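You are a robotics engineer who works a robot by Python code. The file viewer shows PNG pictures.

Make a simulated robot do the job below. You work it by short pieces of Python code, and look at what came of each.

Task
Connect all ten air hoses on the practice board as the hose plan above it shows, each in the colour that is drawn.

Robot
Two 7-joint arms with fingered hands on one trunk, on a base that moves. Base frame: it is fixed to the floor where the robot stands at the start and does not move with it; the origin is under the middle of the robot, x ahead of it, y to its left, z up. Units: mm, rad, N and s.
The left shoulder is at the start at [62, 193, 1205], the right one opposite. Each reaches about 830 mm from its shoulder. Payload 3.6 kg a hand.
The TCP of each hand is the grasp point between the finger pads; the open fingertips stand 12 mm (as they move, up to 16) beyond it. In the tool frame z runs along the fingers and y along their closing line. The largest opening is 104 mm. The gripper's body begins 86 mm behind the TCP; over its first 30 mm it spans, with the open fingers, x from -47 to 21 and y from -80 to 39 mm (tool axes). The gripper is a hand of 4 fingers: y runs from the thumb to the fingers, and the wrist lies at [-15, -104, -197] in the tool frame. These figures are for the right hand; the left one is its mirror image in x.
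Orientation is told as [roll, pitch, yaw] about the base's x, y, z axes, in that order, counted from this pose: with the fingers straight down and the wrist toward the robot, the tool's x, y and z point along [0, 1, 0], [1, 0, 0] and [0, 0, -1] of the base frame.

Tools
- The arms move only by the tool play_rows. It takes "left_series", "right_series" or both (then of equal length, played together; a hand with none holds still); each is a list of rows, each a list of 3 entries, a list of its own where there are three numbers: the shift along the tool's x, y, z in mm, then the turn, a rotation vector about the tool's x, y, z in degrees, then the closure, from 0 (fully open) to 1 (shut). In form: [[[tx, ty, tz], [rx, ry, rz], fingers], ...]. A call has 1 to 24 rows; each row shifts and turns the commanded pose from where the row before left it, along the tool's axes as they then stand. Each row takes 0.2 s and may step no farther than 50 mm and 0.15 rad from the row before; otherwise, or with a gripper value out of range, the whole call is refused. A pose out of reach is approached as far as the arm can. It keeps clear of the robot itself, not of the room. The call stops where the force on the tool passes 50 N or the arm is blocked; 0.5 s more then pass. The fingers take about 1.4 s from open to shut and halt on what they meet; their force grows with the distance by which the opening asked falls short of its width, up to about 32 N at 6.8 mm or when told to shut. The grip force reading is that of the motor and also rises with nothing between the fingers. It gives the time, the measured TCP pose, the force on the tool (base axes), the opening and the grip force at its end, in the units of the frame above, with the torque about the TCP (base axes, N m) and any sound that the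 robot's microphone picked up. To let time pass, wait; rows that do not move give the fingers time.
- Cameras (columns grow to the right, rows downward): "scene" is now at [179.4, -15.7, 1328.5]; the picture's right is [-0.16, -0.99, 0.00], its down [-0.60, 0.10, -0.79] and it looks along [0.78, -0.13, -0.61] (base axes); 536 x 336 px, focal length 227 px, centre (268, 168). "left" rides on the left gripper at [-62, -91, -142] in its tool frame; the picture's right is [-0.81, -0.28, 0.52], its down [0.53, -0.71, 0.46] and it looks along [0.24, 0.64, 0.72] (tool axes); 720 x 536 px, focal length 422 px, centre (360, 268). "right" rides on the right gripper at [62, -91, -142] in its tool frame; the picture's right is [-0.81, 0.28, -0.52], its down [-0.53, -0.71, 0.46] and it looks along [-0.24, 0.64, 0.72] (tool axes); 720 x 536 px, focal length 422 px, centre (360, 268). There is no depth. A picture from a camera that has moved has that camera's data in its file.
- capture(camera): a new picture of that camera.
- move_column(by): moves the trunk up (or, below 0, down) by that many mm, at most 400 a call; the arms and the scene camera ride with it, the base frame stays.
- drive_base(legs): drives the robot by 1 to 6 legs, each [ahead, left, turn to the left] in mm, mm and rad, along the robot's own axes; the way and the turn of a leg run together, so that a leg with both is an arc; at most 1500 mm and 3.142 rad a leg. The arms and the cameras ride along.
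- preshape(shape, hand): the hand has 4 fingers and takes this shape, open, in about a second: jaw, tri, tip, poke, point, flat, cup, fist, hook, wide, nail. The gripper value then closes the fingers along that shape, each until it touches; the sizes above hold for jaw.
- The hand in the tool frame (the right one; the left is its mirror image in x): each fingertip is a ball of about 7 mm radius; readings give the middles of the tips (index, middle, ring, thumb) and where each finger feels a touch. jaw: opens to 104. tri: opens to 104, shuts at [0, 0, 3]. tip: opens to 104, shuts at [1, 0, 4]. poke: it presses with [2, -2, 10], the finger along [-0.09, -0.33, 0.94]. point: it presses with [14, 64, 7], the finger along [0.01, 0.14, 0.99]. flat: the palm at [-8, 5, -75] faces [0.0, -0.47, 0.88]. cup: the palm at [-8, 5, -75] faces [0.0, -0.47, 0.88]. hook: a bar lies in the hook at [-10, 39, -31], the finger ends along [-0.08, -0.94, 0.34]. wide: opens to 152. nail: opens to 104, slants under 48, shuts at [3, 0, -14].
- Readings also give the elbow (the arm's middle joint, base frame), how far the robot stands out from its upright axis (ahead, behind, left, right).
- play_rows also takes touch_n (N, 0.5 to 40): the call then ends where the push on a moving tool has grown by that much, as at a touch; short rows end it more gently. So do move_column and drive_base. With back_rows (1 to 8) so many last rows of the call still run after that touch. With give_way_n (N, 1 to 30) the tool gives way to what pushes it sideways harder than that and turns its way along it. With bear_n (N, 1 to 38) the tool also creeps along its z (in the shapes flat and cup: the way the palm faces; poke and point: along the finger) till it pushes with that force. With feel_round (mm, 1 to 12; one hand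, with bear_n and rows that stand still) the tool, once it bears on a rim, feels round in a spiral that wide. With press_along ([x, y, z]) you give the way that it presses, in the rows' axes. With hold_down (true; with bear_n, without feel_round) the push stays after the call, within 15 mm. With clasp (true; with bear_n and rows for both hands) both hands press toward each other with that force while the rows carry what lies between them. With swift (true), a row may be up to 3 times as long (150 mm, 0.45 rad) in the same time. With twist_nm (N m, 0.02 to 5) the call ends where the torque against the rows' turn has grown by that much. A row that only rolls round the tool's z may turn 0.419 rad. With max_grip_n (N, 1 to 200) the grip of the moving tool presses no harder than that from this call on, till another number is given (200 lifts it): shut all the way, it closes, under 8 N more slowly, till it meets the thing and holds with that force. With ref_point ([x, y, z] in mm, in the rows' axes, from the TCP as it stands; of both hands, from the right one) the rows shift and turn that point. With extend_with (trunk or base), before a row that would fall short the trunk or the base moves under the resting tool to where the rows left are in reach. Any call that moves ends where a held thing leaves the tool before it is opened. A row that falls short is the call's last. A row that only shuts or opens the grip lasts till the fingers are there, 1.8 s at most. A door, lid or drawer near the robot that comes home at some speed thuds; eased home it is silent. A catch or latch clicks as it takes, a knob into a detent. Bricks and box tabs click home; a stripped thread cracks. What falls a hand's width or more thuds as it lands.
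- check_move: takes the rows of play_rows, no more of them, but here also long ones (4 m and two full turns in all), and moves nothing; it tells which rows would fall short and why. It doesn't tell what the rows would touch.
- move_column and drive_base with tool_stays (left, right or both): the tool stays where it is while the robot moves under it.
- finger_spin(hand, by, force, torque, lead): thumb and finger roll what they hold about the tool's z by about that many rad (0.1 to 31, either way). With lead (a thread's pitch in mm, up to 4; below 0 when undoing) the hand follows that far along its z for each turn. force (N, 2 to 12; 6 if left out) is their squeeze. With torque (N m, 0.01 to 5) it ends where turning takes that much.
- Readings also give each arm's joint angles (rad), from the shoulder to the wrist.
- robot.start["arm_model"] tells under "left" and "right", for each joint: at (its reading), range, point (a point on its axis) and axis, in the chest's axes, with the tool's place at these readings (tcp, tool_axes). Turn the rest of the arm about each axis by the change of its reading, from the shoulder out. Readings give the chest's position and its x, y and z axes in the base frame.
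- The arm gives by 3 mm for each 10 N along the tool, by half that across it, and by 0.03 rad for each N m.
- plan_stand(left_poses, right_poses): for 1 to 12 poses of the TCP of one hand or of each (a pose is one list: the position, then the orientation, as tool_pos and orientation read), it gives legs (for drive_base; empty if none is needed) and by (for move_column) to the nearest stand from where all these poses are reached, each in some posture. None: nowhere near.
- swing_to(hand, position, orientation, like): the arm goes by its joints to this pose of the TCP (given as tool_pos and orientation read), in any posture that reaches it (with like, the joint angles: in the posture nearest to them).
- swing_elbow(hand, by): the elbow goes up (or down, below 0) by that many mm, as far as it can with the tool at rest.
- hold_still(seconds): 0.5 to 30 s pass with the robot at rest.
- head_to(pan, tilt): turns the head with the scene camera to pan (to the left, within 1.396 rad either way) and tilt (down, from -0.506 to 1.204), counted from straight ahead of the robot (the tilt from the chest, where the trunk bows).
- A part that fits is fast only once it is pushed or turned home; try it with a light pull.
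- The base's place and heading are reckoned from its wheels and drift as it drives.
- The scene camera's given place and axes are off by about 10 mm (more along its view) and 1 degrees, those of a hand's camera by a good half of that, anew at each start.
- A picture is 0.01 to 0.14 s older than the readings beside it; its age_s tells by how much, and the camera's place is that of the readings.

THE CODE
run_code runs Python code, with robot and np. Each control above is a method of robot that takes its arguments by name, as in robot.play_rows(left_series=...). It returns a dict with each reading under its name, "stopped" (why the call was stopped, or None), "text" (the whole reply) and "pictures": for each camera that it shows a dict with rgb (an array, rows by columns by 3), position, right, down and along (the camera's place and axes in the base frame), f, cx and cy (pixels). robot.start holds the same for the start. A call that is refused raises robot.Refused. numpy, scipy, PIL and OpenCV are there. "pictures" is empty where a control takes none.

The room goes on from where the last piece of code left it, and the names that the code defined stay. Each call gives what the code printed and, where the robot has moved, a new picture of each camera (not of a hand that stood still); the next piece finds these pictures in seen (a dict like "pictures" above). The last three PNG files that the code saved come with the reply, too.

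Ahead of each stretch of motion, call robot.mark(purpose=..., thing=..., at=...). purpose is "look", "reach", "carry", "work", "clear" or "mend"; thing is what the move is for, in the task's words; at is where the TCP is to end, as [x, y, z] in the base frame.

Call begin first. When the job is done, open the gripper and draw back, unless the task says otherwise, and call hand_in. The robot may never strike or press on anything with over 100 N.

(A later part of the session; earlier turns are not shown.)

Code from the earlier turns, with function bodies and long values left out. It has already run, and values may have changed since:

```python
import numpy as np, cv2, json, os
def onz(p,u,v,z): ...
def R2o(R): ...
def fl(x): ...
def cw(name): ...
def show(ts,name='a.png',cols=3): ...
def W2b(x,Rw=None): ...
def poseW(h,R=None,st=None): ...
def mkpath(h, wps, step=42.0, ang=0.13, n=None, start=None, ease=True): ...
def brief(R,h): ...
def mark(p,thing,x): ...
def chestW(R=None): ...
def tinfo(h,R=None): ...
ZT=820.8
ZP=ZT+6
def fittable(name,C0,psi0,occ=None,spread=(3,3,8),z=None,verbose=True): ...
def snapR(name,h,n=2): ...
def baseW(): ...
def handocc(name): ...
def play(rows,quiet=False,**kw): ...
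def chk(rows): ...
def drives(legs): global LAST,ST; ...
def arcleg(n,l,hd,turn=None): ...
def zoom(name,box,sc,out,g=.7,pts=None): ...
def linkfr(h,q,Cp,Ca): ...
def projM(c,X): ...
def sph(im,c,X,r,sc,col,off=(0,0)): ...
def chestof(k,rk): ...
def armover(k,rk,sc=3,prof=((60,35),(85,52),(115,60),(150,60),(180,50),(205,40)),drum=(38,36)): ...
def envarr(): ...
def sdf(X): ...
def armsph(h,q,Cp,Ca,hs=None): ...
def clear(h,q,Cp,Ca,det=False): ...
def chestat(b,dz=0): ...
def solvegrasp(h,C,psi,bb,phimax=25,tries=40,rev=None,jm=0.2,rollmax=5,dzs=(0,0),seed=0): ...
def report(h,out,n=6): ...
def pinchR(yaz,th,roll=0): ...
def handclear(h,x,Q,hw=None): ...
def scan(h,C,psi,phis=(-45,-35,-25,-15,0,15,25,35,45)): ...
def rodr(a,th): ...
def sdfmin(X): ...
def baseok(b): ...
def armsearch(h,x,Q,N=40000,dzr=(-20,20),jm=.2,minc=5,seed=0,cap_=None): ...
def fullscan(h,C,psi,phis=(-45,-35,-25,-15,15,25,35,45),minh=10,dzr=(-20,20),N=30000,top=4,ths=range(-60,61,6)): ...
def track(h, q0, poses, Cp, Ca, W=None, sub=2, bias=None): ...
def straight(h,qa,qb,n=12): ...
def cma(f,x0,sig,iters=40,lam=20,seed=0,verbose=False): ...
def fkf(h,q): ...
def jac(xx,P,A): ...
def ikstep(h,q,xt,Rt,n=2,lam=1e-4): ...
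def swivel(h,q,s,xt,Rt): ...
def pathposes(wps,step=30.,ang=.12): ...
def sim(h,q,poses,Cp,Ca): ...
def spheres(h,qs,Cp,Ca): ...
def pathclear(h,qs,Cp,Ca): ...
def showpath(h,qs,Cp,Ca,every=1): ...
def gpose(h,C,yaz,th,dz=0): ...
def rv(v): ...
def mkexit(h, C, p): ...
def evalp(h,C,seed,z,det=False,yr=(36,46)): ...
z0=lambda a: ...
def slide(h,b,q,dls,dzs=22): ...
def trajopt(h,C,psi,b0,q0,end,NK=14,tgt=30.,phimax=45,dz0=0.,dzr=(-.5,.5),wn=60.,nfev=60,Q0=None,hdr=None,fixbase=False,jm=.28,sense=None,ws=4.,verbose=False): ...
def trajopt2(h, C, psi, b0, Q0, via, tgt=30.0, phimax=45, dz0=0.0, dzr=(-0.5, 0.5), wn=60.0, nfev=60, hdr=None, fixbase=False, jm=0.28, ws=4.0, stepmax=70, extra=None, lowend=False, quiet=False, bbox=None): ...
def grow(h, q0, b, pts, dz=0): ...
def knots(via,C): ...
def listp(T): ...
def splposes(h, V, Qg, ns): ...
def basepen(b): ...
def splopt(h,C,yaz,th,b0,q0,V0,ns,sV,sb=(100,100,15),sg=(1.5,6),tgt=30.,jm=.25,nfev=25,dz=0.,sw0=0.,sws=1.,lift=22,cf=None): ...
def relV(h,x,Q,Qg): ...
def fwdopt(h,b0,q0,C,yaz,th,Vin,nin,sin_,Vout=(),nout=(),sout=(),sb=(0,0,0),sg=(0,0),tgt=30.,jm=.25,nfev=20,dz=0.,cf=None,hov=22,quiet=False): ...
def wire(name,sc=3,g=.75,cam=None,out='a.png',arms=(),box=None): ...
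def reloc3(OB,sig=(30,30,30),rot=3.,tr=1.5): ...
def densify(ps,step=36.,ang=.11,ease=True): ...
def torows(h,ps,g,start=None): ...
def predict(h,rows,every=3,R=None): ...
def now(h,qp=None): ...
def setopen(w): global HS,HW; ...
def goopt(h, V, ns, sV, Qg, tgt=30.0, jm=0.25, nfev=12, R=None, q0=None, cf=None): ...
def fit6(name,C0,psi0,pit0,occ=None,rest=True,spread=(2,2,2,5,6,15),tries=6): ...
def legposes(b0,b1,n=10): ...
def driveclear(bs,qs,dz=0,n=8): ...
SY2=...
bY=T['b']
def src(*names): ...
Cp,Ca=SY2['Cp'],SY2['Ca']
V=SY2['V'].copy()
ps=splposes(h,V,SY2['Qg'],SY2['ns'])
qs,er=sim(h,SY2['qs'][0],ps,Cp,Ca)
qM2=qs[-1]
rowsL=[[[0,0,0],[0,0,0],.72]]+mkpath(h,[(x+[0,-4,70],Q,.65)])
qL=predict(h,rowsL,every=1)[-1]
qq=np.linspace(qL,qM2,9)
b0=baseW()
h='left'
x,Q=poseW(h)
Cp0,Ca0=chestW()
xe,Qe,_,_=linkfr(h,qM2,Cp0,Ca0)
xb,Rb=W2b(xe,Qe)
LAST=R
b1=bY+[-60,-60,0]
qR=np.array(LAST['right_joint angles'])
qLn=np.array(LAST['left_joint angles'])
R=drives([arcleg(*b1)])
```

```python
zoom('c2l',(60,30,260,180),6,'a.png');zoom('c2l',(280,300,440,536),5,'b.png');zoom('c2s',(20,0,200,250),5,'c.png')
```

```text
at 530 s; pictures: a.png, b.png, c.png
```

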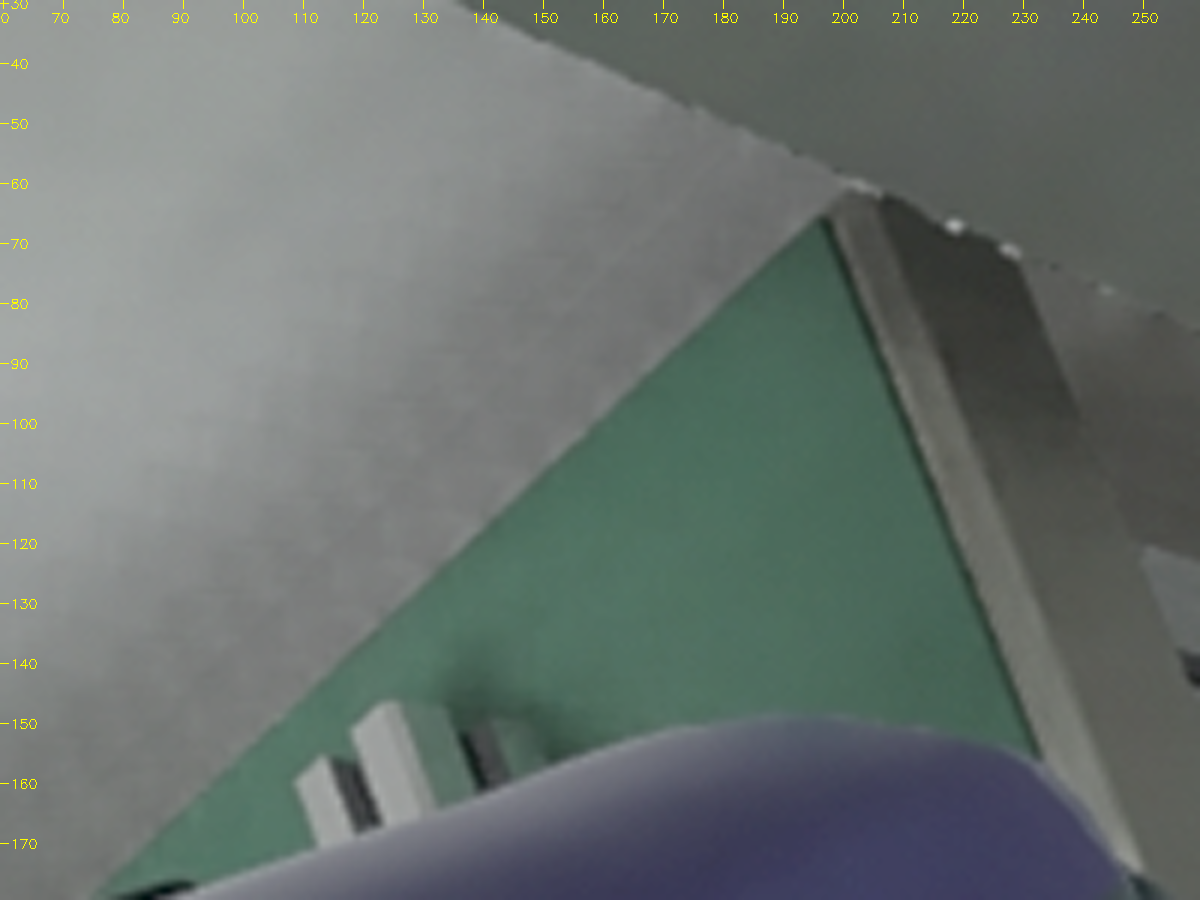

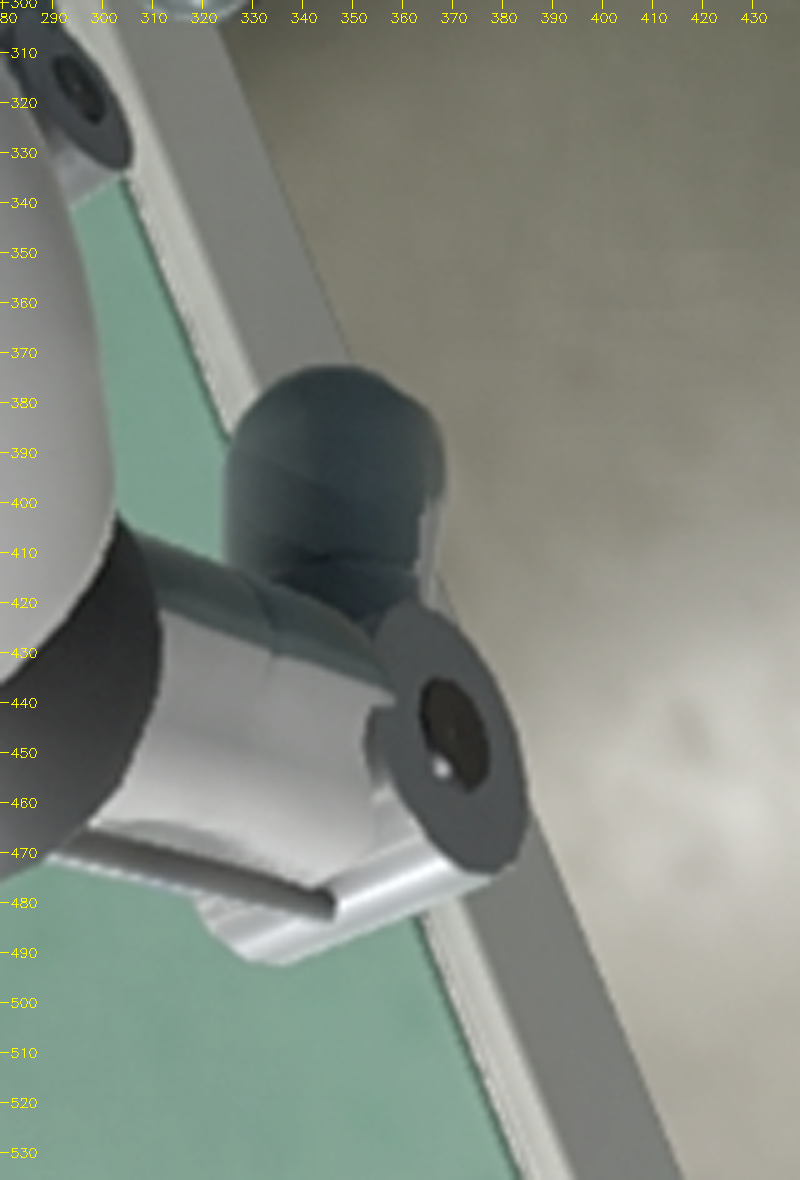

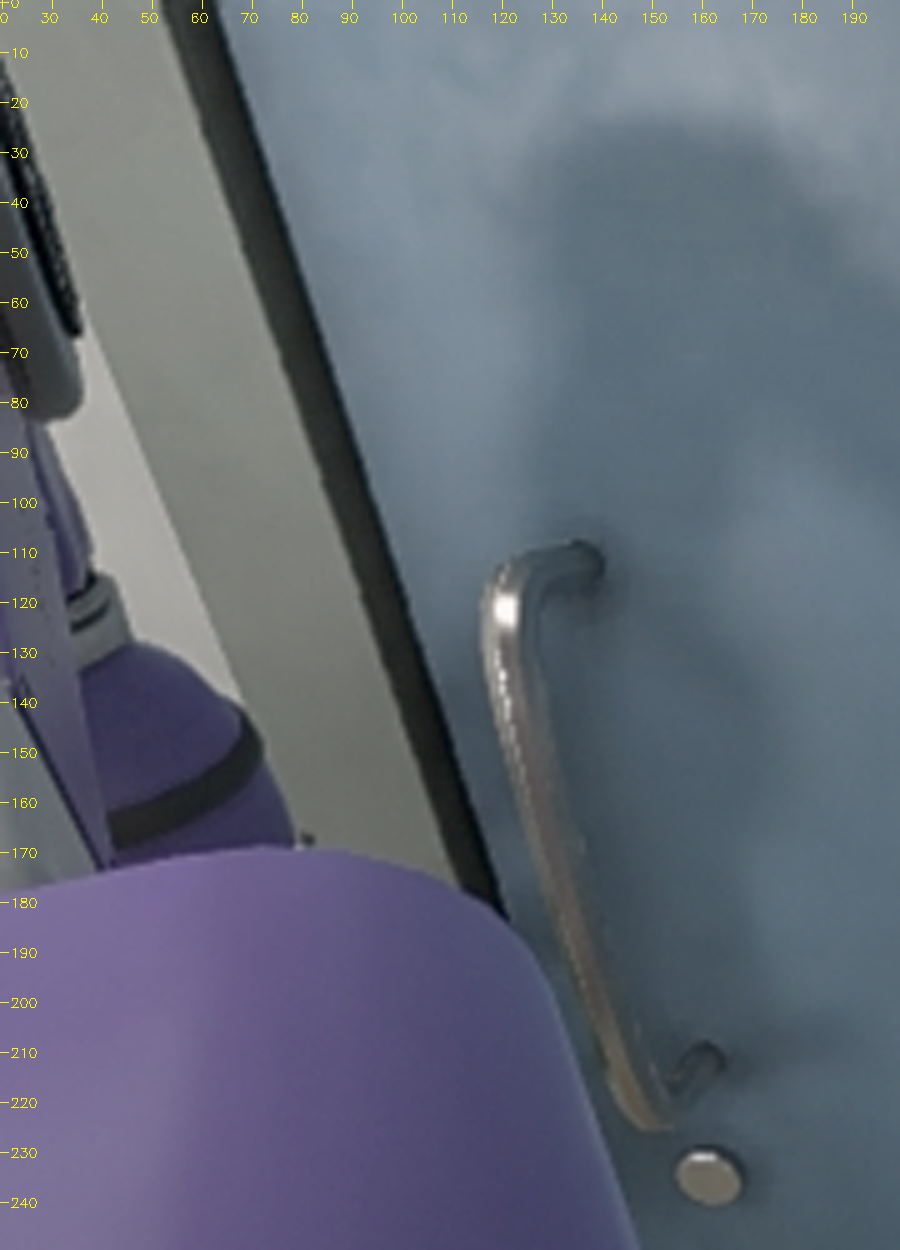

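```python
def zz(x0,y0,sc): return lambda x,y: np.array([x0+x/sc-.5,y0+y/sc-.5])
za,zb,zc=zz(60,30,6),zz(280,300,5),zz(20,0,5)
OB=[('c2l',za(820,217),('nw','lb',ZT)),('c2l',za(100,886),('nw',None,ZT)),('c2l',za(1030,752),(None,'lb',ZT)),('c2l',zb(122,182),(None,'lb',ZT)),('c2l',zb(515,1178),(None,'lb',ZT)),
('c2l',za(392,700),('nf1','lf',ZT+20)),('c2l',za(294,779),('nf1','lf+20',ZT+20)),('c2l',za(460,2),('nfr','lfr0',None)),('c2l',za(1190,325),('nfr','lfr0',None)),
('c2s',zc(708,1178),('nlock','llock','zlock')),('c2s',zc(163,5),('nfr','lfr1',None)),('c2s',zc(457,880),('nfr','lfr1',None)),('c2s',zc(90,345),('nfr','lfr0',None)),('c2s',zc(238,690),('nfr','lfr0',None))]
CC=reloc3(OB);now('left')
wire('c2l',sc=1,out='b.png',cam=CC['c2l']);wire('c2s',sc=2,out='a.png',cam=CC['c2s'])
```

```text
base [ 295.5 -896.4  -52.7] -> [ 295.3 -898.4  -51.6] resid [0.9 0.5 0.5 0.2 0.2 0.5 0.9 0.1 0.  0.5 0.1 0.6 1.6 0.8] cam [ 0.2  0.6  0.9 -0.8  0.4  0.4  0.9  0.  -2.3  0.7 -0.4  0.1]
0 tcp [ 708. -560.  878.] elb [ 687. -656. 1377.] q [ 0.45  2.24 -1.7   2.07  1.02 -0.04  1.52] f120/handle 57 f150/handle 63 f90/handle 64 tb 70.7
at 530 s; pictures: b.png, a.png
```

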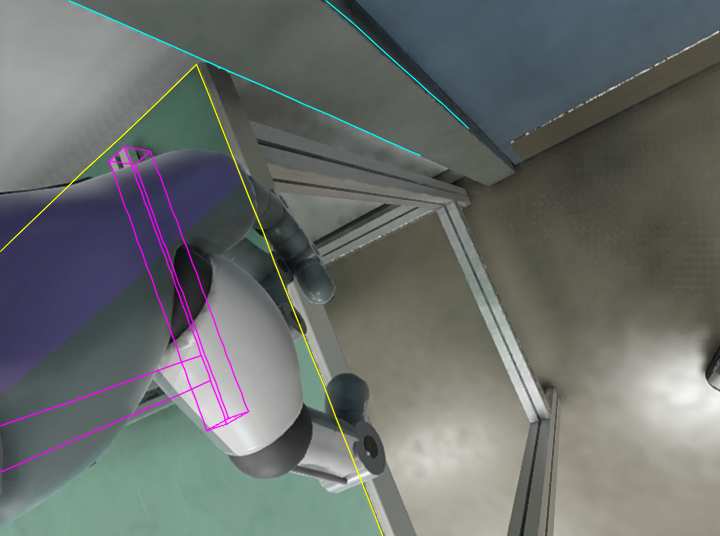

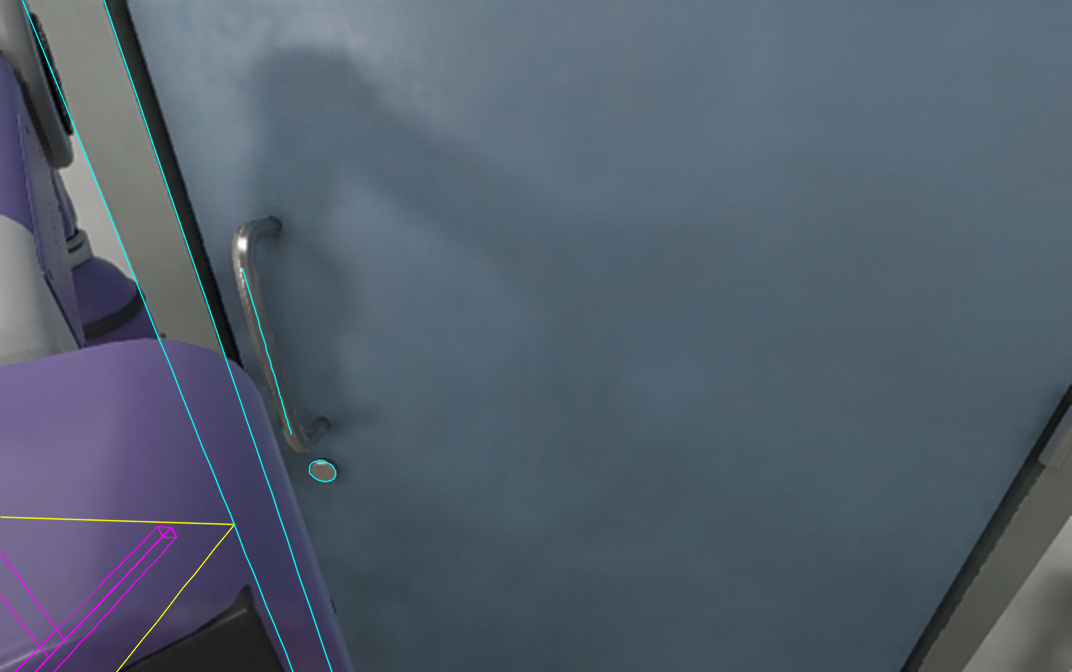

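```python
driveclear([baseW(),bY],{'left':qLn},n=6)
leg=arcleg(bY[0],bY[1],baseW()[2]);print(leg)
R=drives([leg]);brief(R,'left');now('left')
snapR('c3s','scene');snapR('c3l','left')
wire('c3s',sc=2,out='a.png');wire('c3l',sc=2,out='b.png')
```

```text
[ 361. -837.  -52.] 56 l:f120/handle | 53 l:f120/handle | 52 l:f120/handle | 50 l:back1/frame | 39 l:back1/frame | 30 l:back1/frame | 24 l:back1/frame BASE2 | 
[-7.2140259112694975, 89.82070860979981, 0.0]
drive None [ 364.1 -835.1  -51.6]
left t 531.7 tcp [ 773.5 -499.8  877.9] yaw/pitch [-98.5 -34.5] F [-0.6 -0.9  0.3] w 35.9 gf 0.1 stop None
    stops so far: 1, the hardest at 57 N
0 tcp [ 774. -499.  879.] elb [ 753. -594. 1378.] q [ 0.45  2.24 -1.7   2.07  1.02 -0.04  1.52] back1/frame 24 f120/frame 29 drum2/frame 31 tb 44.9
at 532 s; pictures: scene, right, left, a.png, b.png
```

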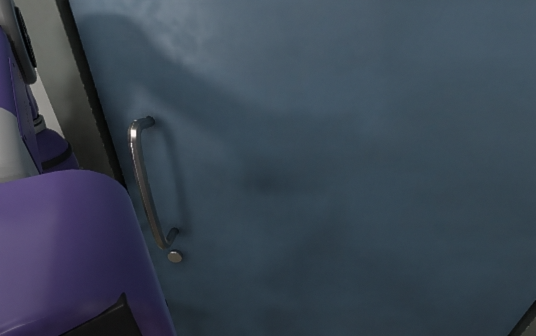

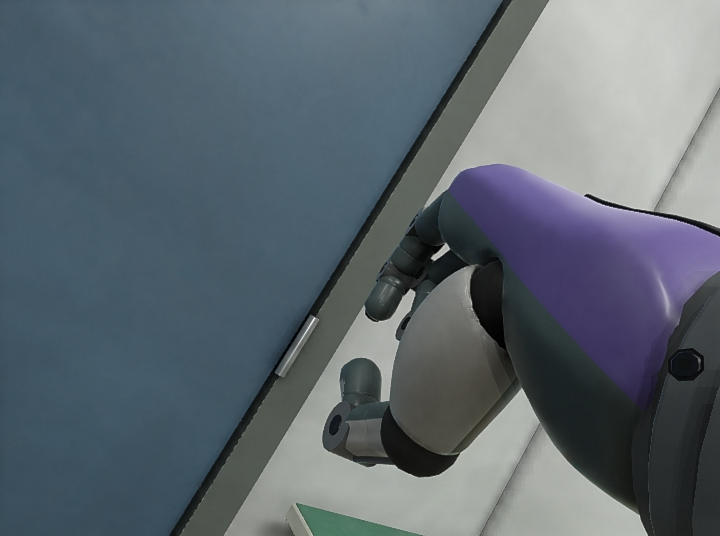

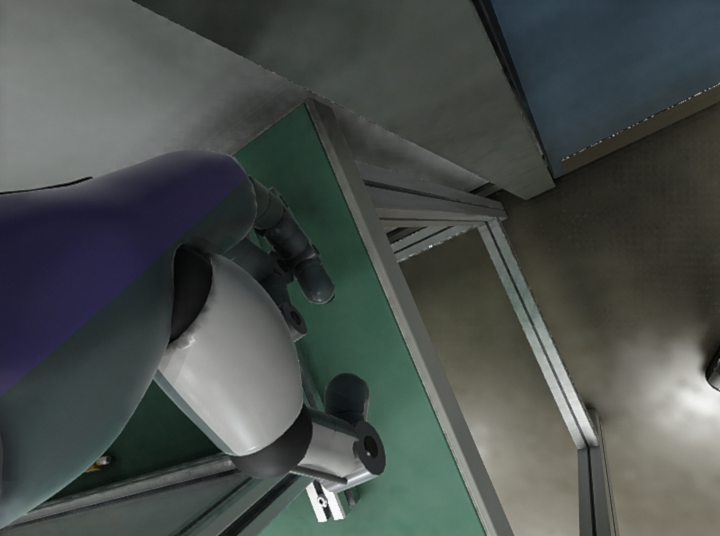

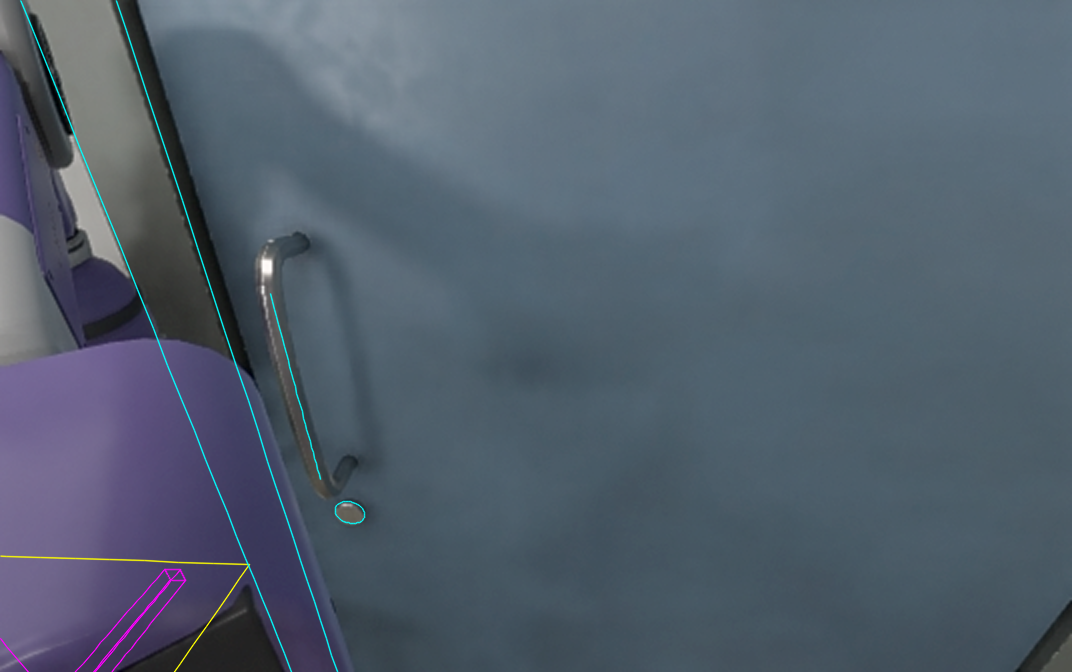

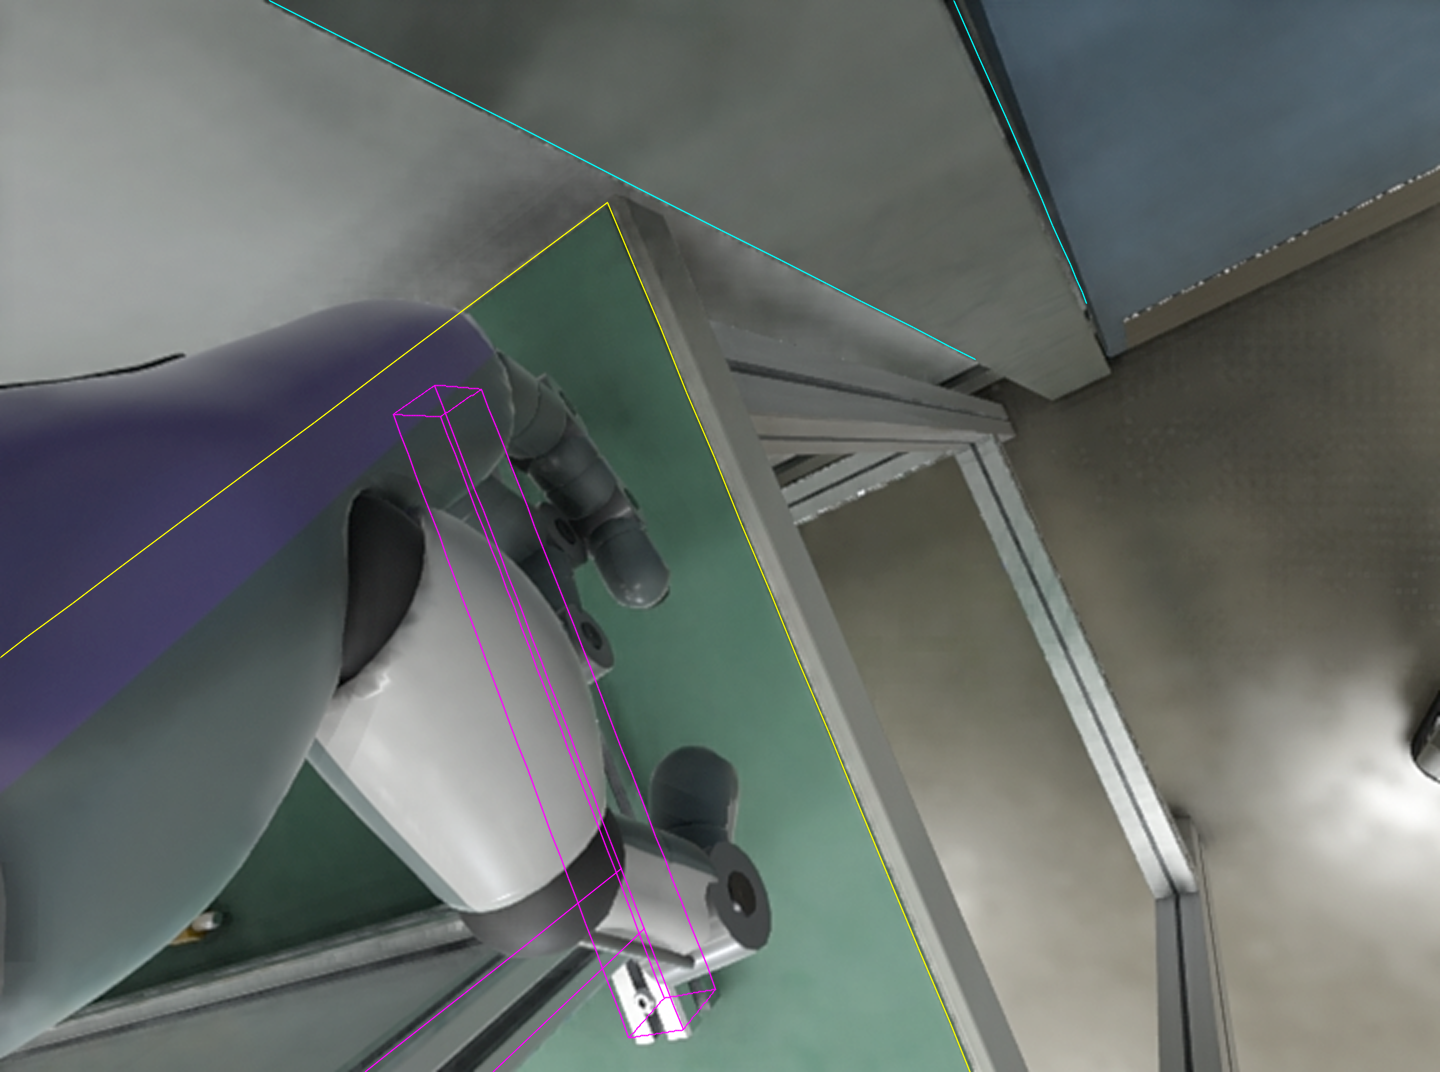

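```python
zq=zz(0,0,2)
OB=[('c3l',zq(608,205),('nw','lb',ZT)),('c3l',zq(969,1068),(None,'lb',ZT)),('c3l',zq(468,310),('nw',None,ZT)),
('c3l',zq(689,1036),('nf0','lf',ZT+20)),('c3l',zq(637,1045),('nf0','lf+20',ZT+20)),('c3l',zq(263,2),('nfr','lfr0',None)),('c3l',zq(800,273),('nfr','lfr0',None)),
('c3s',zq(350,513),('nlock','llock','zlock')),('c3s',zq(113,3),('nfr','lfr1',None))]
CC=reloc3(OB);now('left')
print('Ya tip',onz(CC['c3l'],*zq(220,919),ZP))
h='left';Qg=SY2['Qg'];Vr=V[::-1][1:-1].copy();print(Vr.round(1))
T=goopt(h,Vr,[2,4,4,3],[[8,0,8,4,4,4]]*3+[[0]*6],Qg,nfev=10);print(T['V'].round(1));showpath(h,T['qs'],T['Cp'],T['Ca'])
```

```text
base [ 364.1 -835.1  -51.6] -> [ 364.2 -832.5  -51.9] resid [0.3 1.1 0.4 0.3 1.1 0.1 0.2 0.5 0.5] cam [-0.2  0.5  0.2 -0.3  0.4 -0.5  1.3  1.1 -1.1  0.3 -0.4 -0.1]
0 tcp [ 776. -498.  879.] elb [ 754. -594. 1378.] q [ 0.45  2.24 -1.7   2.07  1.02 -0.04  1.52] back1/frame 23 f120/frame 28 drum2/frame 29 tb 44.9
Ya tip [ 755.44 -204.74  826.8 ]
[[ 809.6 -461.4  884.   -41.2   -1.1  -10.6]
 [ 809.  -328.   882.3  -20.4   -2.8    0.6]
 [ 811.5 -230.9  882.6   -4.1   -7.9    8.3]
 [ 802.  -181.   848.8    0.     0.     0. ]]
cost 74 min clear 21.4 rail 21.5 qE [ 0.52  1.53 -2.3   1.08  1.19 -0.3   1.9 ] margin 0.27
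[[ 783.4 -502.2  890.6  -47.6    7.2  -16.2]
 [ 809.5 -461.4  884.4  -43.5   -0.6  -10.9]
 [ 808.7 -328.   877.5  -21.3   -2.6    0.9]
 [ 813.2 -230.9  881.2   -6.    -9.4    8.7]
 [ 802.  -181.   848.8    0.     0.     0. ]]
0 tcp [ 776. -498.  879.] elb [ 754. -594. 1378.] q [ 0.45  2.24 -1.7   2.07  1.02 -0.04  1.52] back1/frame 23 f120/frame 28 drum2/frame 29 tb 44.8
1 tcp [ 794. -480.  875.] elb [ 745. -578. 1372.] q [ 0.55  2.22 -1.76  2.01  1.03 -0.07  1.55] drum2/frame 28 f120/frame 28 f90/frame 31 tb 44.1
2 tcp [ 803. -458.  872.] elb [ 742. -569. 1365.] q [ 0.6   2.2  -1.8   1.95  1.04 -0.11  1.58] idip/footR 27 f120/frame 29 back1/wall 29 tb 43.1
3 tcp [ 802. -428.  870.] elb [ 745. -566. 1357.] q [ 0.61  2.17 -1.84  1.9   1.05 -0.15  1.6 ] idip/footR 21 itip/footR 22 f120/frame 28 tb 41.7
4 tcp [ 802. -391.  868.] elb [ 750. -562. 1345.] q [ 0.62  2.13 -1.87  1.83  1.06 -0.22  1.63] f120/frame 27 tip_j/board 27 back1/wall 29 tb 41.0
5 tcp [ 801. -354.  867.] elb [ 757. -559. 1330.] q [ 0.62  2.07 -1.9   1.74  1.07 -0.3   1.66] f120/frame 26 f120/board 27 back1/wall 29 tb 41.4
6 tcp [ 801. -321.  867.] elb [ 764. -557. 1314.] q [ 0.61  2.01 -1.94  1.66  1.09 -0.34  1.69] f120/board 26 f120/frame 27 back1/wall 28 tb 42.9
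7 tcp [ 801. -294.  868.] elb [ 769. -556. 1300.] q [ 0.61  1.96 -1.97  1.58  1.12 -0.37  1.73] f120/board 25 back1/wall 28 f120/frame 29 tb 46.0
8 tcp [ 803. -268.  870.] elb [ 773. -554. 1285.] q [ 0.61  1.92 -2.02  1.5   1.14 -0.4   1.78] f120/board 25 back1/wall 28 f90/board 30 tb 50.3
9 tcp [ 804. -244.  871.] elb [ 776. -553. 1270.] q [ 0.61  1.86 -2.06  1.42  1.17 -0.41  1.82] f120/board 25 back1/wall 27 cam/wall 30 tb 54.3
10 tcp [ 805. -223.  872.] elb [ 780. -553. 1255.] q [ 0.61  1.81 -2.11  1.34  1.21 -0.4   1.84] f120/board 26 back1/wall 27 cam/wall 27 tb 52.7
11 tcp [ 803. -204.  868.] elb [ 784. -553. 1234.] q [ 0.59  1.74 -2.17  1.26  1.23 -0.38  1.84] elbow/frame 24 f235/frame 25 f120/board 26 tb 46.8
12 tcp [ 799. -186.  856.] elb [ 787. -555. 1205.] q [ 0.56  1.64 -2.23  1.17  1.23 -0.34  1.86] elbow/frame 21 f235/frame 22 f120/board 25 tb 35.0
13 tcp [ 794. -171.  842.] elb [ 786. -557. 1173.] q [ 0.52  1.53 -2.3   1.08  1.19 -0.3   1.9 ] f120/board 21 elbow/frame 22 tip_j/board 23 tb 21.3
at 532 s; pictures: none, as the robot has not moved
```

```python
h='left';rows=torows(h,densify([poseW(h)]+T['ps'][1:9],step=30),.65)
qs=predict(h,rows,every=3);t=chk({h:rows})
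if 'every row' in t:
    R=play({h:rows});now(h,qs[-1]);snapR('c4l','left');wire('c4l',sc=2,out='b.png',g=.6)
```

```text
0 tcp [ 786. -490.  876.] elb [ 751. -589. 1375.] q [ 0.48  2.23 -1.72  2.04  1.03 -0.05  1.54] back1/frame 25 f120/frame 27 drum2/frame 27 tb 44.1
3 tcp [ 802. -415.  869.] elb [ 747. -567. 1352.] q [ 0.6   2.15 -1.85  1.87  1.06 -0.17  1.61] itip/footR 21 idip/footR 21 f120/frame 27 tb 41.4
6 tcp [ 801. -335.  867.] elb [ 762. -560. 1320.] q [ 0.6   2.04 -1.92  1.69  1.09 -0.32  1.68] f120/frame 26 f120/board 27 back1/wall 28 tb 42.3
9 tcp [ 803. -268.  870.] elb [ 773. -556. 1284.] q [ 0.6   1.91 -2.01  1.5   1.15 -0.39  1.78] f120/board 25 back1/wall 28 f90/board 30 tb 50.3
  least clearance 25.5 rail 21.8 bench 99.0 joint margin 0.34 err 1.6
check: every row is in reach
left fingertips at the last pose, as now bent (base frame): [[870.0, -408.0, 876.0], [848.0, -427.0, 912.0], [844.0, -420.0, 929.0], [821.0, -421.0, 883.0]]
  left ends at [ 803. -268.  870.] max n tcp 803 cam 866 min z 867
left t 534.2 tcp [ 803. -267.  869.] yaw/pitch [-52.  -66.1] F [-0.   0.2  0.4] w 35.9 gf 0.1 stop None
    left joints allow a turn about the tool's z of: [1.571, -1.571]
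    stops so far: 1, the hardest at 57 N
0 tcp [ 804. -266.  869.] elb [ 776. -554. 1284.] q [ 0.59  1.91 -2.01  1.5   1.15 -0.39  1.78] back1/wall 26 f120/board 26 f150/frame 31 tb 49.4
  joints - predicted [-0.   -0.    0.    0.   -0.    0.    0.01] elbow off 0.6
at 534 s; pictures: scene, left, b.png
```

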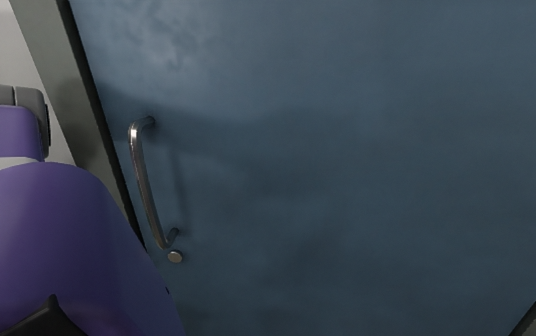

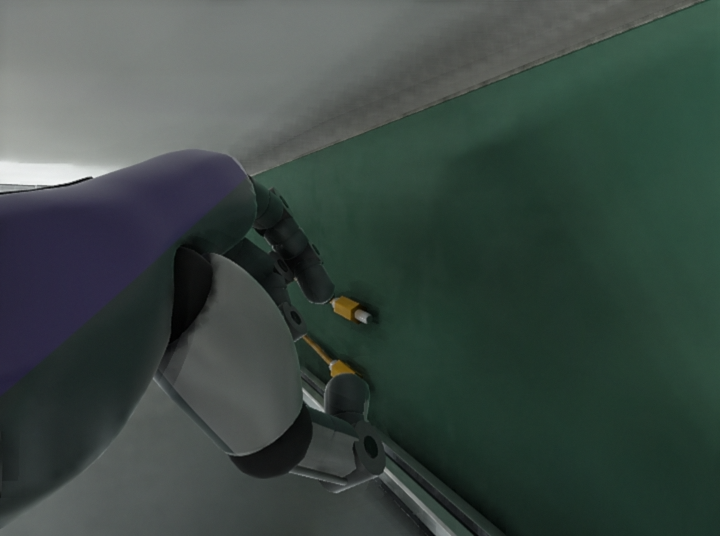

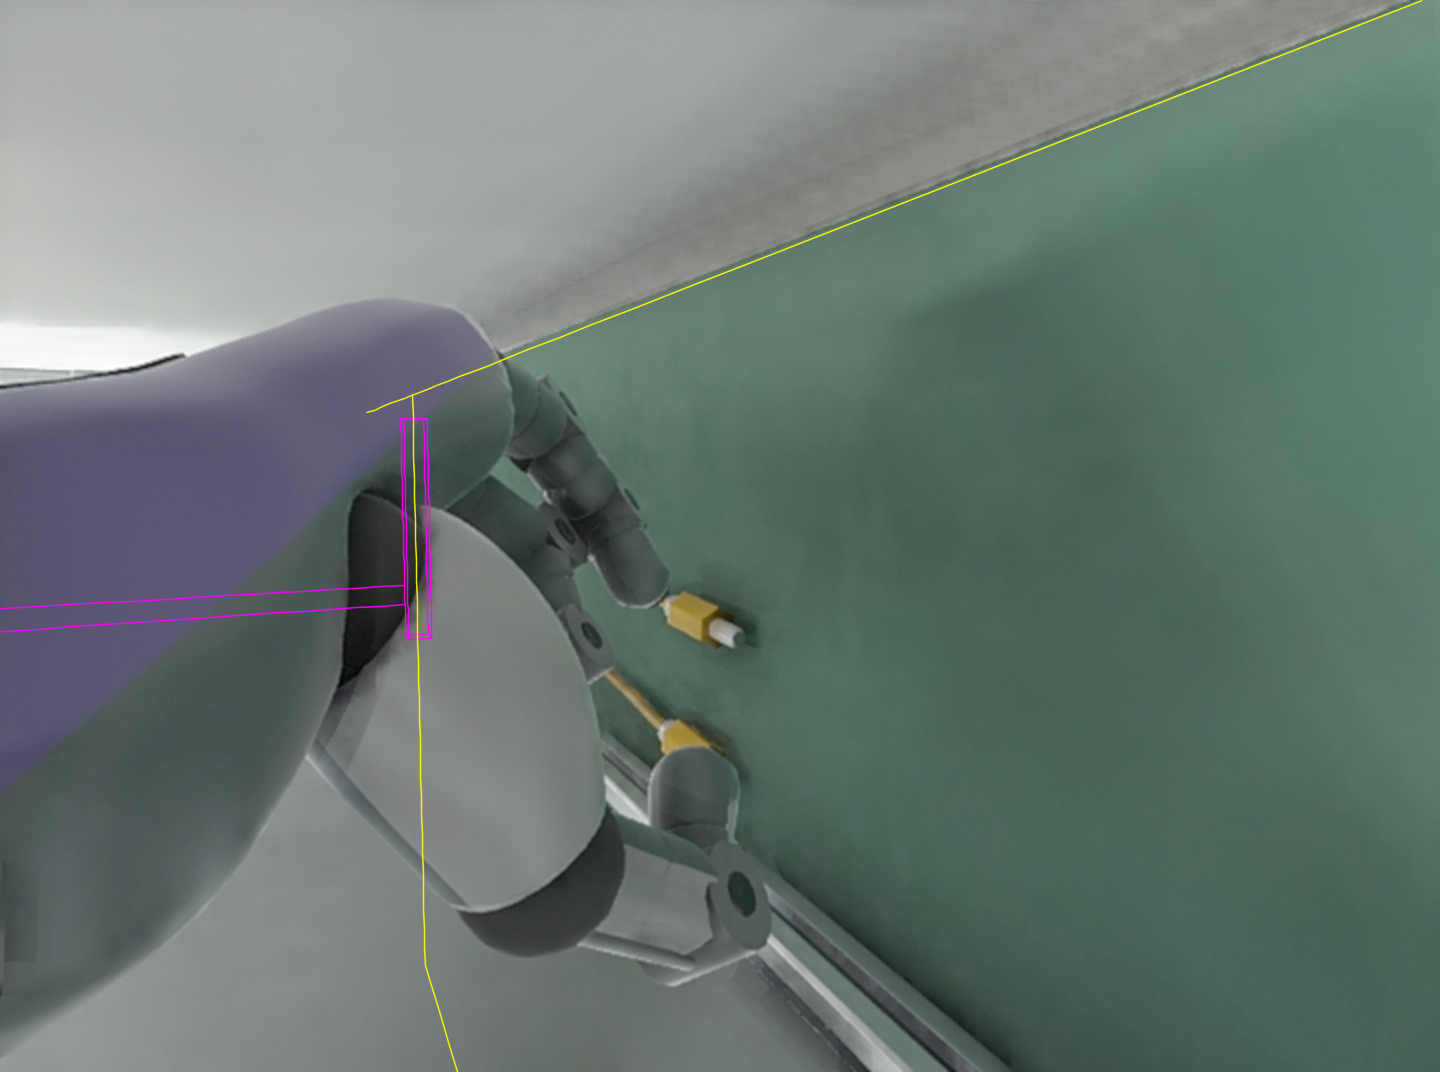

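```python
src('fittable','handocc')
c=cw('c4l');C0=onz(c,*zq(695,617),ZP);print(C0,'Ya',onz(c,*zq(695,745),ZP))
ft=fittable('c4l',C0,-93);print(ft['C'],ft['psi']);show([ft['img']],'a.png',1)
```

```text
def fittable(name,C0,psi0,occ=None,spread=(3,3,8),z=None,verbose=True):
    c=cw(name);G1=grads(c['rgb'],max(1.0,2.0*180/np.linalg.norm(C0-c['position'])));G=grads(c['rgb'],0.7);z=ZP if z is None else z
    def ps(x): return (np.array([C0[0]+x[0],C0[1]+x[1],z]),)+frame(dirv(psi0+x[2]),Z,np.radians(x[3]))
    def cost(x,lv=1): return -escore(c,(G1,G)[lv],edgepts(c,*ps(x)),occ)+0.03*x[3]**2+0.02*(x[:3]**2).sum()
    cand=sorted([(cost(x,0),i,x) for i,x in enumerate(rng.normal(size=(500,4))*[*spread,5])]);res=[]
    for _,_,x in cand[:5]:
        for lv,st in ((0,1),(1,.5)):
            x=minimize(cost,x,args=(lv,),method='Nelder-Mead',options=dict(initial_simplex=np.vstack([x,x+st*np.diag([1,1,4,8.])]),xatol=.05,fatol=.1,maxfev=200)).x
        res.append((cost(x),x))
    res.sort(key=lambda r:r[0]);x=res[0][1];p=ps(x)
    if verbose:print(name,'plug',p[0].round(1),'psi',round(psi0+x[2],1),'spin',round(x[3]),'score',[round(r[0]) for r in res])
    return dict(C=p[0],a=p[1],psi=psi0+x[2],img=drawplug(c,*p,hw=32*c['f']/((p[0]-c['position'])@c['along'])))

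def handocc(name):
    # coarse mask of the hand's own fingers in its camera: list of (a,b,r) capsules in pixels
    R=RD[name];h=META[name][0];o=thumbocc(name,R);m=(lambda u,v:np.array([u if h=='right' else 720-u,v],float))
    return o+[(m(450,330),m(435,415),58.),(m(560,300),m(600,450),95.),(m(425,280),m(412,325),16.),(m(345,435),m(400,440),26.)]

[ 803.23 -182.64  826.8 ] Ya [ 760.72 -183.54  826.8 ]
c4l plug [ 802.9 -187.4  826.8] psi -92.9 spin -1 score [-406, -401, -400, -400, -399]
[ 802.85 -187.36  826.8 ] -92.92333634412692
at 534 s; pictures: a.png
```

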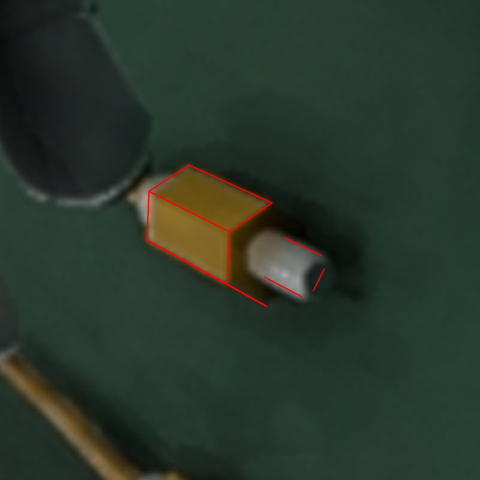

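```python
h='left';CY=ft['C'].copy();cf=chestW();q0=np.array(LAST['left_joint angles'])
for yaz,th in[(44,-52),(38,-52),(32,-52),(38,-46),(32,-46),(38,-58),(32,-58),(26,-52)]:
    Qg=pinchR(yaz,th);x,Q=poseW(h);v0=relV(h,x,Q,Qg)
    Vv=np.array([[810,-228,880,*(v0[3:]*.65)],[CY[0],CY[1],ZT+30,0,0,0],[CY[0],CY[1],ZT+8,0,0,0]])
    print(yaz,th,end=' ');T=goopt(h,Vv,[2,3,1],[[6,0,6,4,4,4],[0]*6,[0]*6],Qg,nfev=4);showpath(h,T['qs'][-1:],*cf)
```

```text
44 -52 cost 97 min clear 19.6 rail 25.9 qE [ 0.51  1.49 -2.28  1.05  1.2  -0.32  1.91] margin 0.28
0 tcp [ 795. -177.  822.] elb [ 787. -558. 1159.] q [ 0.51  1.49 -2.28  1.05  1.2  -0.32  1.91] elbow/frame 21 f120/board 22 f235/frame 22 tb 1.3
38 -52 cost 517 min clear 12.5 rail 24.1 qE [ 0.56  1.5  -2.36  1.12  0.75 -0.35  2.31] margin 0.21
0 tcp [ 796. -177.  822.] elb [ 787. -558. 1162.] q [ 0.56  1.5  -2.36  1.12  0.75 -0.35  2.31] f120/board 12 f90/board 17 drum1/board 18 tb 1.3
32 -52 cost 4287 min clear 1.9 rail 23.9 qE [ 0.65  1.49 -2.5   1.18  0.4  -0.41  2.64] margin 0.07
0 tcp [ 797. -176.  822.] elb [ 788. -560. 1160.] q [ 0.65  1.49 -2.5   1.18  0.4  -0.41  2.64] f120/board 3 drum1/board 3 f90/board 5 tb 1.3
38 -46 cost 1660 min clear 6.7 rail 36.7 qE [ 0.69  1.49 -2.57  1.14  0.35 -0.27  2.81] margin -0.0
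0 tcp [ 796. -177.  821.] elb [ 788. -559. 1163.] q [ 0.69  1.49 -2.57  1.14  0.35 -0.27  2.81] f120/board 8 f90/board 12 drum1/board 13 tb 1.6
32 -46 cost 10522 min clear -4.1 rail 37.2 qE [ 0.91  1.4  -2.97  1.18 -0.05 -0.37  3.33] margin -0.41
0 tcp [ 795. -176.  821.] elb [ 795. -573. 1143.] q [ 0.91  1.4  -2.97  1.18 -0.05 -0.37  3.33] f120/board 1 drum1/board 2 f90/board 2 tb 1.7
38 -58 cost 269 min clear 17.7 rail 15.4 qE [ 0.51  1.48 -2.25  1.1   0.95 -0.45  2.04] margin 0.31
0 tcp [ 795. -176.  823.] elb [ 787. -559. 1155.] q [ 0.51  1.48 -2.25  1.1   0.95 -0.45  2.04] cam/bench 6 cam/footR 15 f120/board 17 tb 0.9
32 -58 cost 2073 min clear 6.7 rail 15.1 qE [ 0.51  1.48 -2.28  1.16  0.64 -0.5   2.31] margin 0.28
0 tcp [ 797. -175.  823.] elb [ 787. -559. 1156.] q [ 0.51  1.48 -2.28  1.16  0.64 -0.5   2.31] f120/board 6 cam/bench 6 drum1/board 7 tb 0.9
26 -52 cost 20012 min clear -11.9 rail 25.4 qE [ 0.66  1.47 -2.56  1.21  0.17 -0.51  2.85] margin 0.01
0 tcp [ 798. -175.  822.] elb [ 788. -560. 1156.] q [ 0.66  1.47 -2.56  1.21  0.17 -0.51  2.85] drum1/board -11 f120/board -7 f90/board -6 tb 1.3
at 534 s; pictures: none, as the robot has not moved
```

```python
h='left';Qg=pinchR(42,-53);x,Q=poseW(h);v0=relV(h,x,Q,Qg)
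Vv=np.array([[810,-228,880,*(v0[3:]*.65)],[CY[0],CY[1]+1,ZT+30,0,0,0]])
T=goopt(h,Vv,[2,3],[[6,0,6,4,4,4],[0]*6],Qg,nfev=5)
rows=torows(h,densify([poseW(h)]+T['ps'][1:],step=24),.65)
qs=predict(h,rows,every=2);t=chk({h:rows})
if 'every row' in t:
    R=play({h:rows});now(h,qs[-1]);tinfo(h);snapR('c5l','left');ft=fittable('c5l',CY,-93,occ=handocc('c5l'));show([ft['img']],'a.png',1);wire('c5l',sc=2,out='b.png',g=.6)
```

```text
cost 82 min clear 19.6 rail 38.0 qE [ 0.54  1.57 -2.28  1.14  1.01 -0.36  2.01] margin 0.29
0 tcp [ 804. -256.  872.] elb [ 776. -555. 1280.] q [ 0.59  1.9  -2.03  1.47  1.13 -0.39  1.81] f120/board 25 back1/wall 27 f90/board 31 tb 53.7
2 tcp [ 805. -213.  875.] elb [ 782. -553. 1250.] q [ 0.59  1.79 -2.13  1.33  1.12 -0.4   1.9 ] f120/board 24 elbow/frame 26 back1/wall 26 tb 55.1
4 tcp [ 797. -180.  852.] elb [ 788. -556. 1194.] q [ 0.55  1.61 -2.25  1.17  1.05 -0.36  1.98] elbow/frame 20 f120/board 21 f235/frame 23 tb 30.4
5 tcp [ 795. -176.  844.] elb [ 787. -557. 1182.] q [ 0.53  1.56 -2.27  1.14  1.02 -0.35  2.  ] f120/board 20 elbow/frame 20 f235/frame 23 tb 23.2
  least clearance 20.1 rail 37.9 bench 42.2 joint margin 0.29 err 2.7
check: every row is in reach
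left fingertips at the last pose, as now bent (base frame): [[915.0, -334.0, 851.0], [888.0, -358.0, 880.0], [885.0, -356.0, 898.0], [864.0, -342.0, 853.0]]
  left ends at [ 795. -176.  844.] max n tcp 805 cam 870 min z 844
left t 535.8 tcp [ 794.9 -176.2  844.3] yaw/pitch [-47.4 -81.2] F [ 0.2 -0.2 -0.4] w 35.9 gf 0.1 stop None
    left joints allow a turn about the tool's z of: [0.175, -1.047]
    stops so far: 1, the hardest at 57 N
0 tcp [ 795. -175.  844.] elb [ 788. -556. 1181.] q [ 0.51  1.56 -2.25  1.13  1.04 -0.35  1.97] elbow/frame 19 f120/board 21 f235/frame 22 tb 23.3
  joints - predicted [-0.02  0.    0.03 -0.    0.02 -0.   -0.02] elbow off 0.0
  tips W [ 820.7 -167.9  850.3] [ 783.8 -203.   852.6] tool [-2.0, 24.7, -12.6] [-0.8, -26.2, -15.0] M [-0.   -0.03  0.03]
c5l plug [ 802.8 -189.6  826.8] psi -93.1 spin 0 score [-491, -491, -491, -491, -491]
at 536 s; pictures: scene, left, a.png, b.png
```

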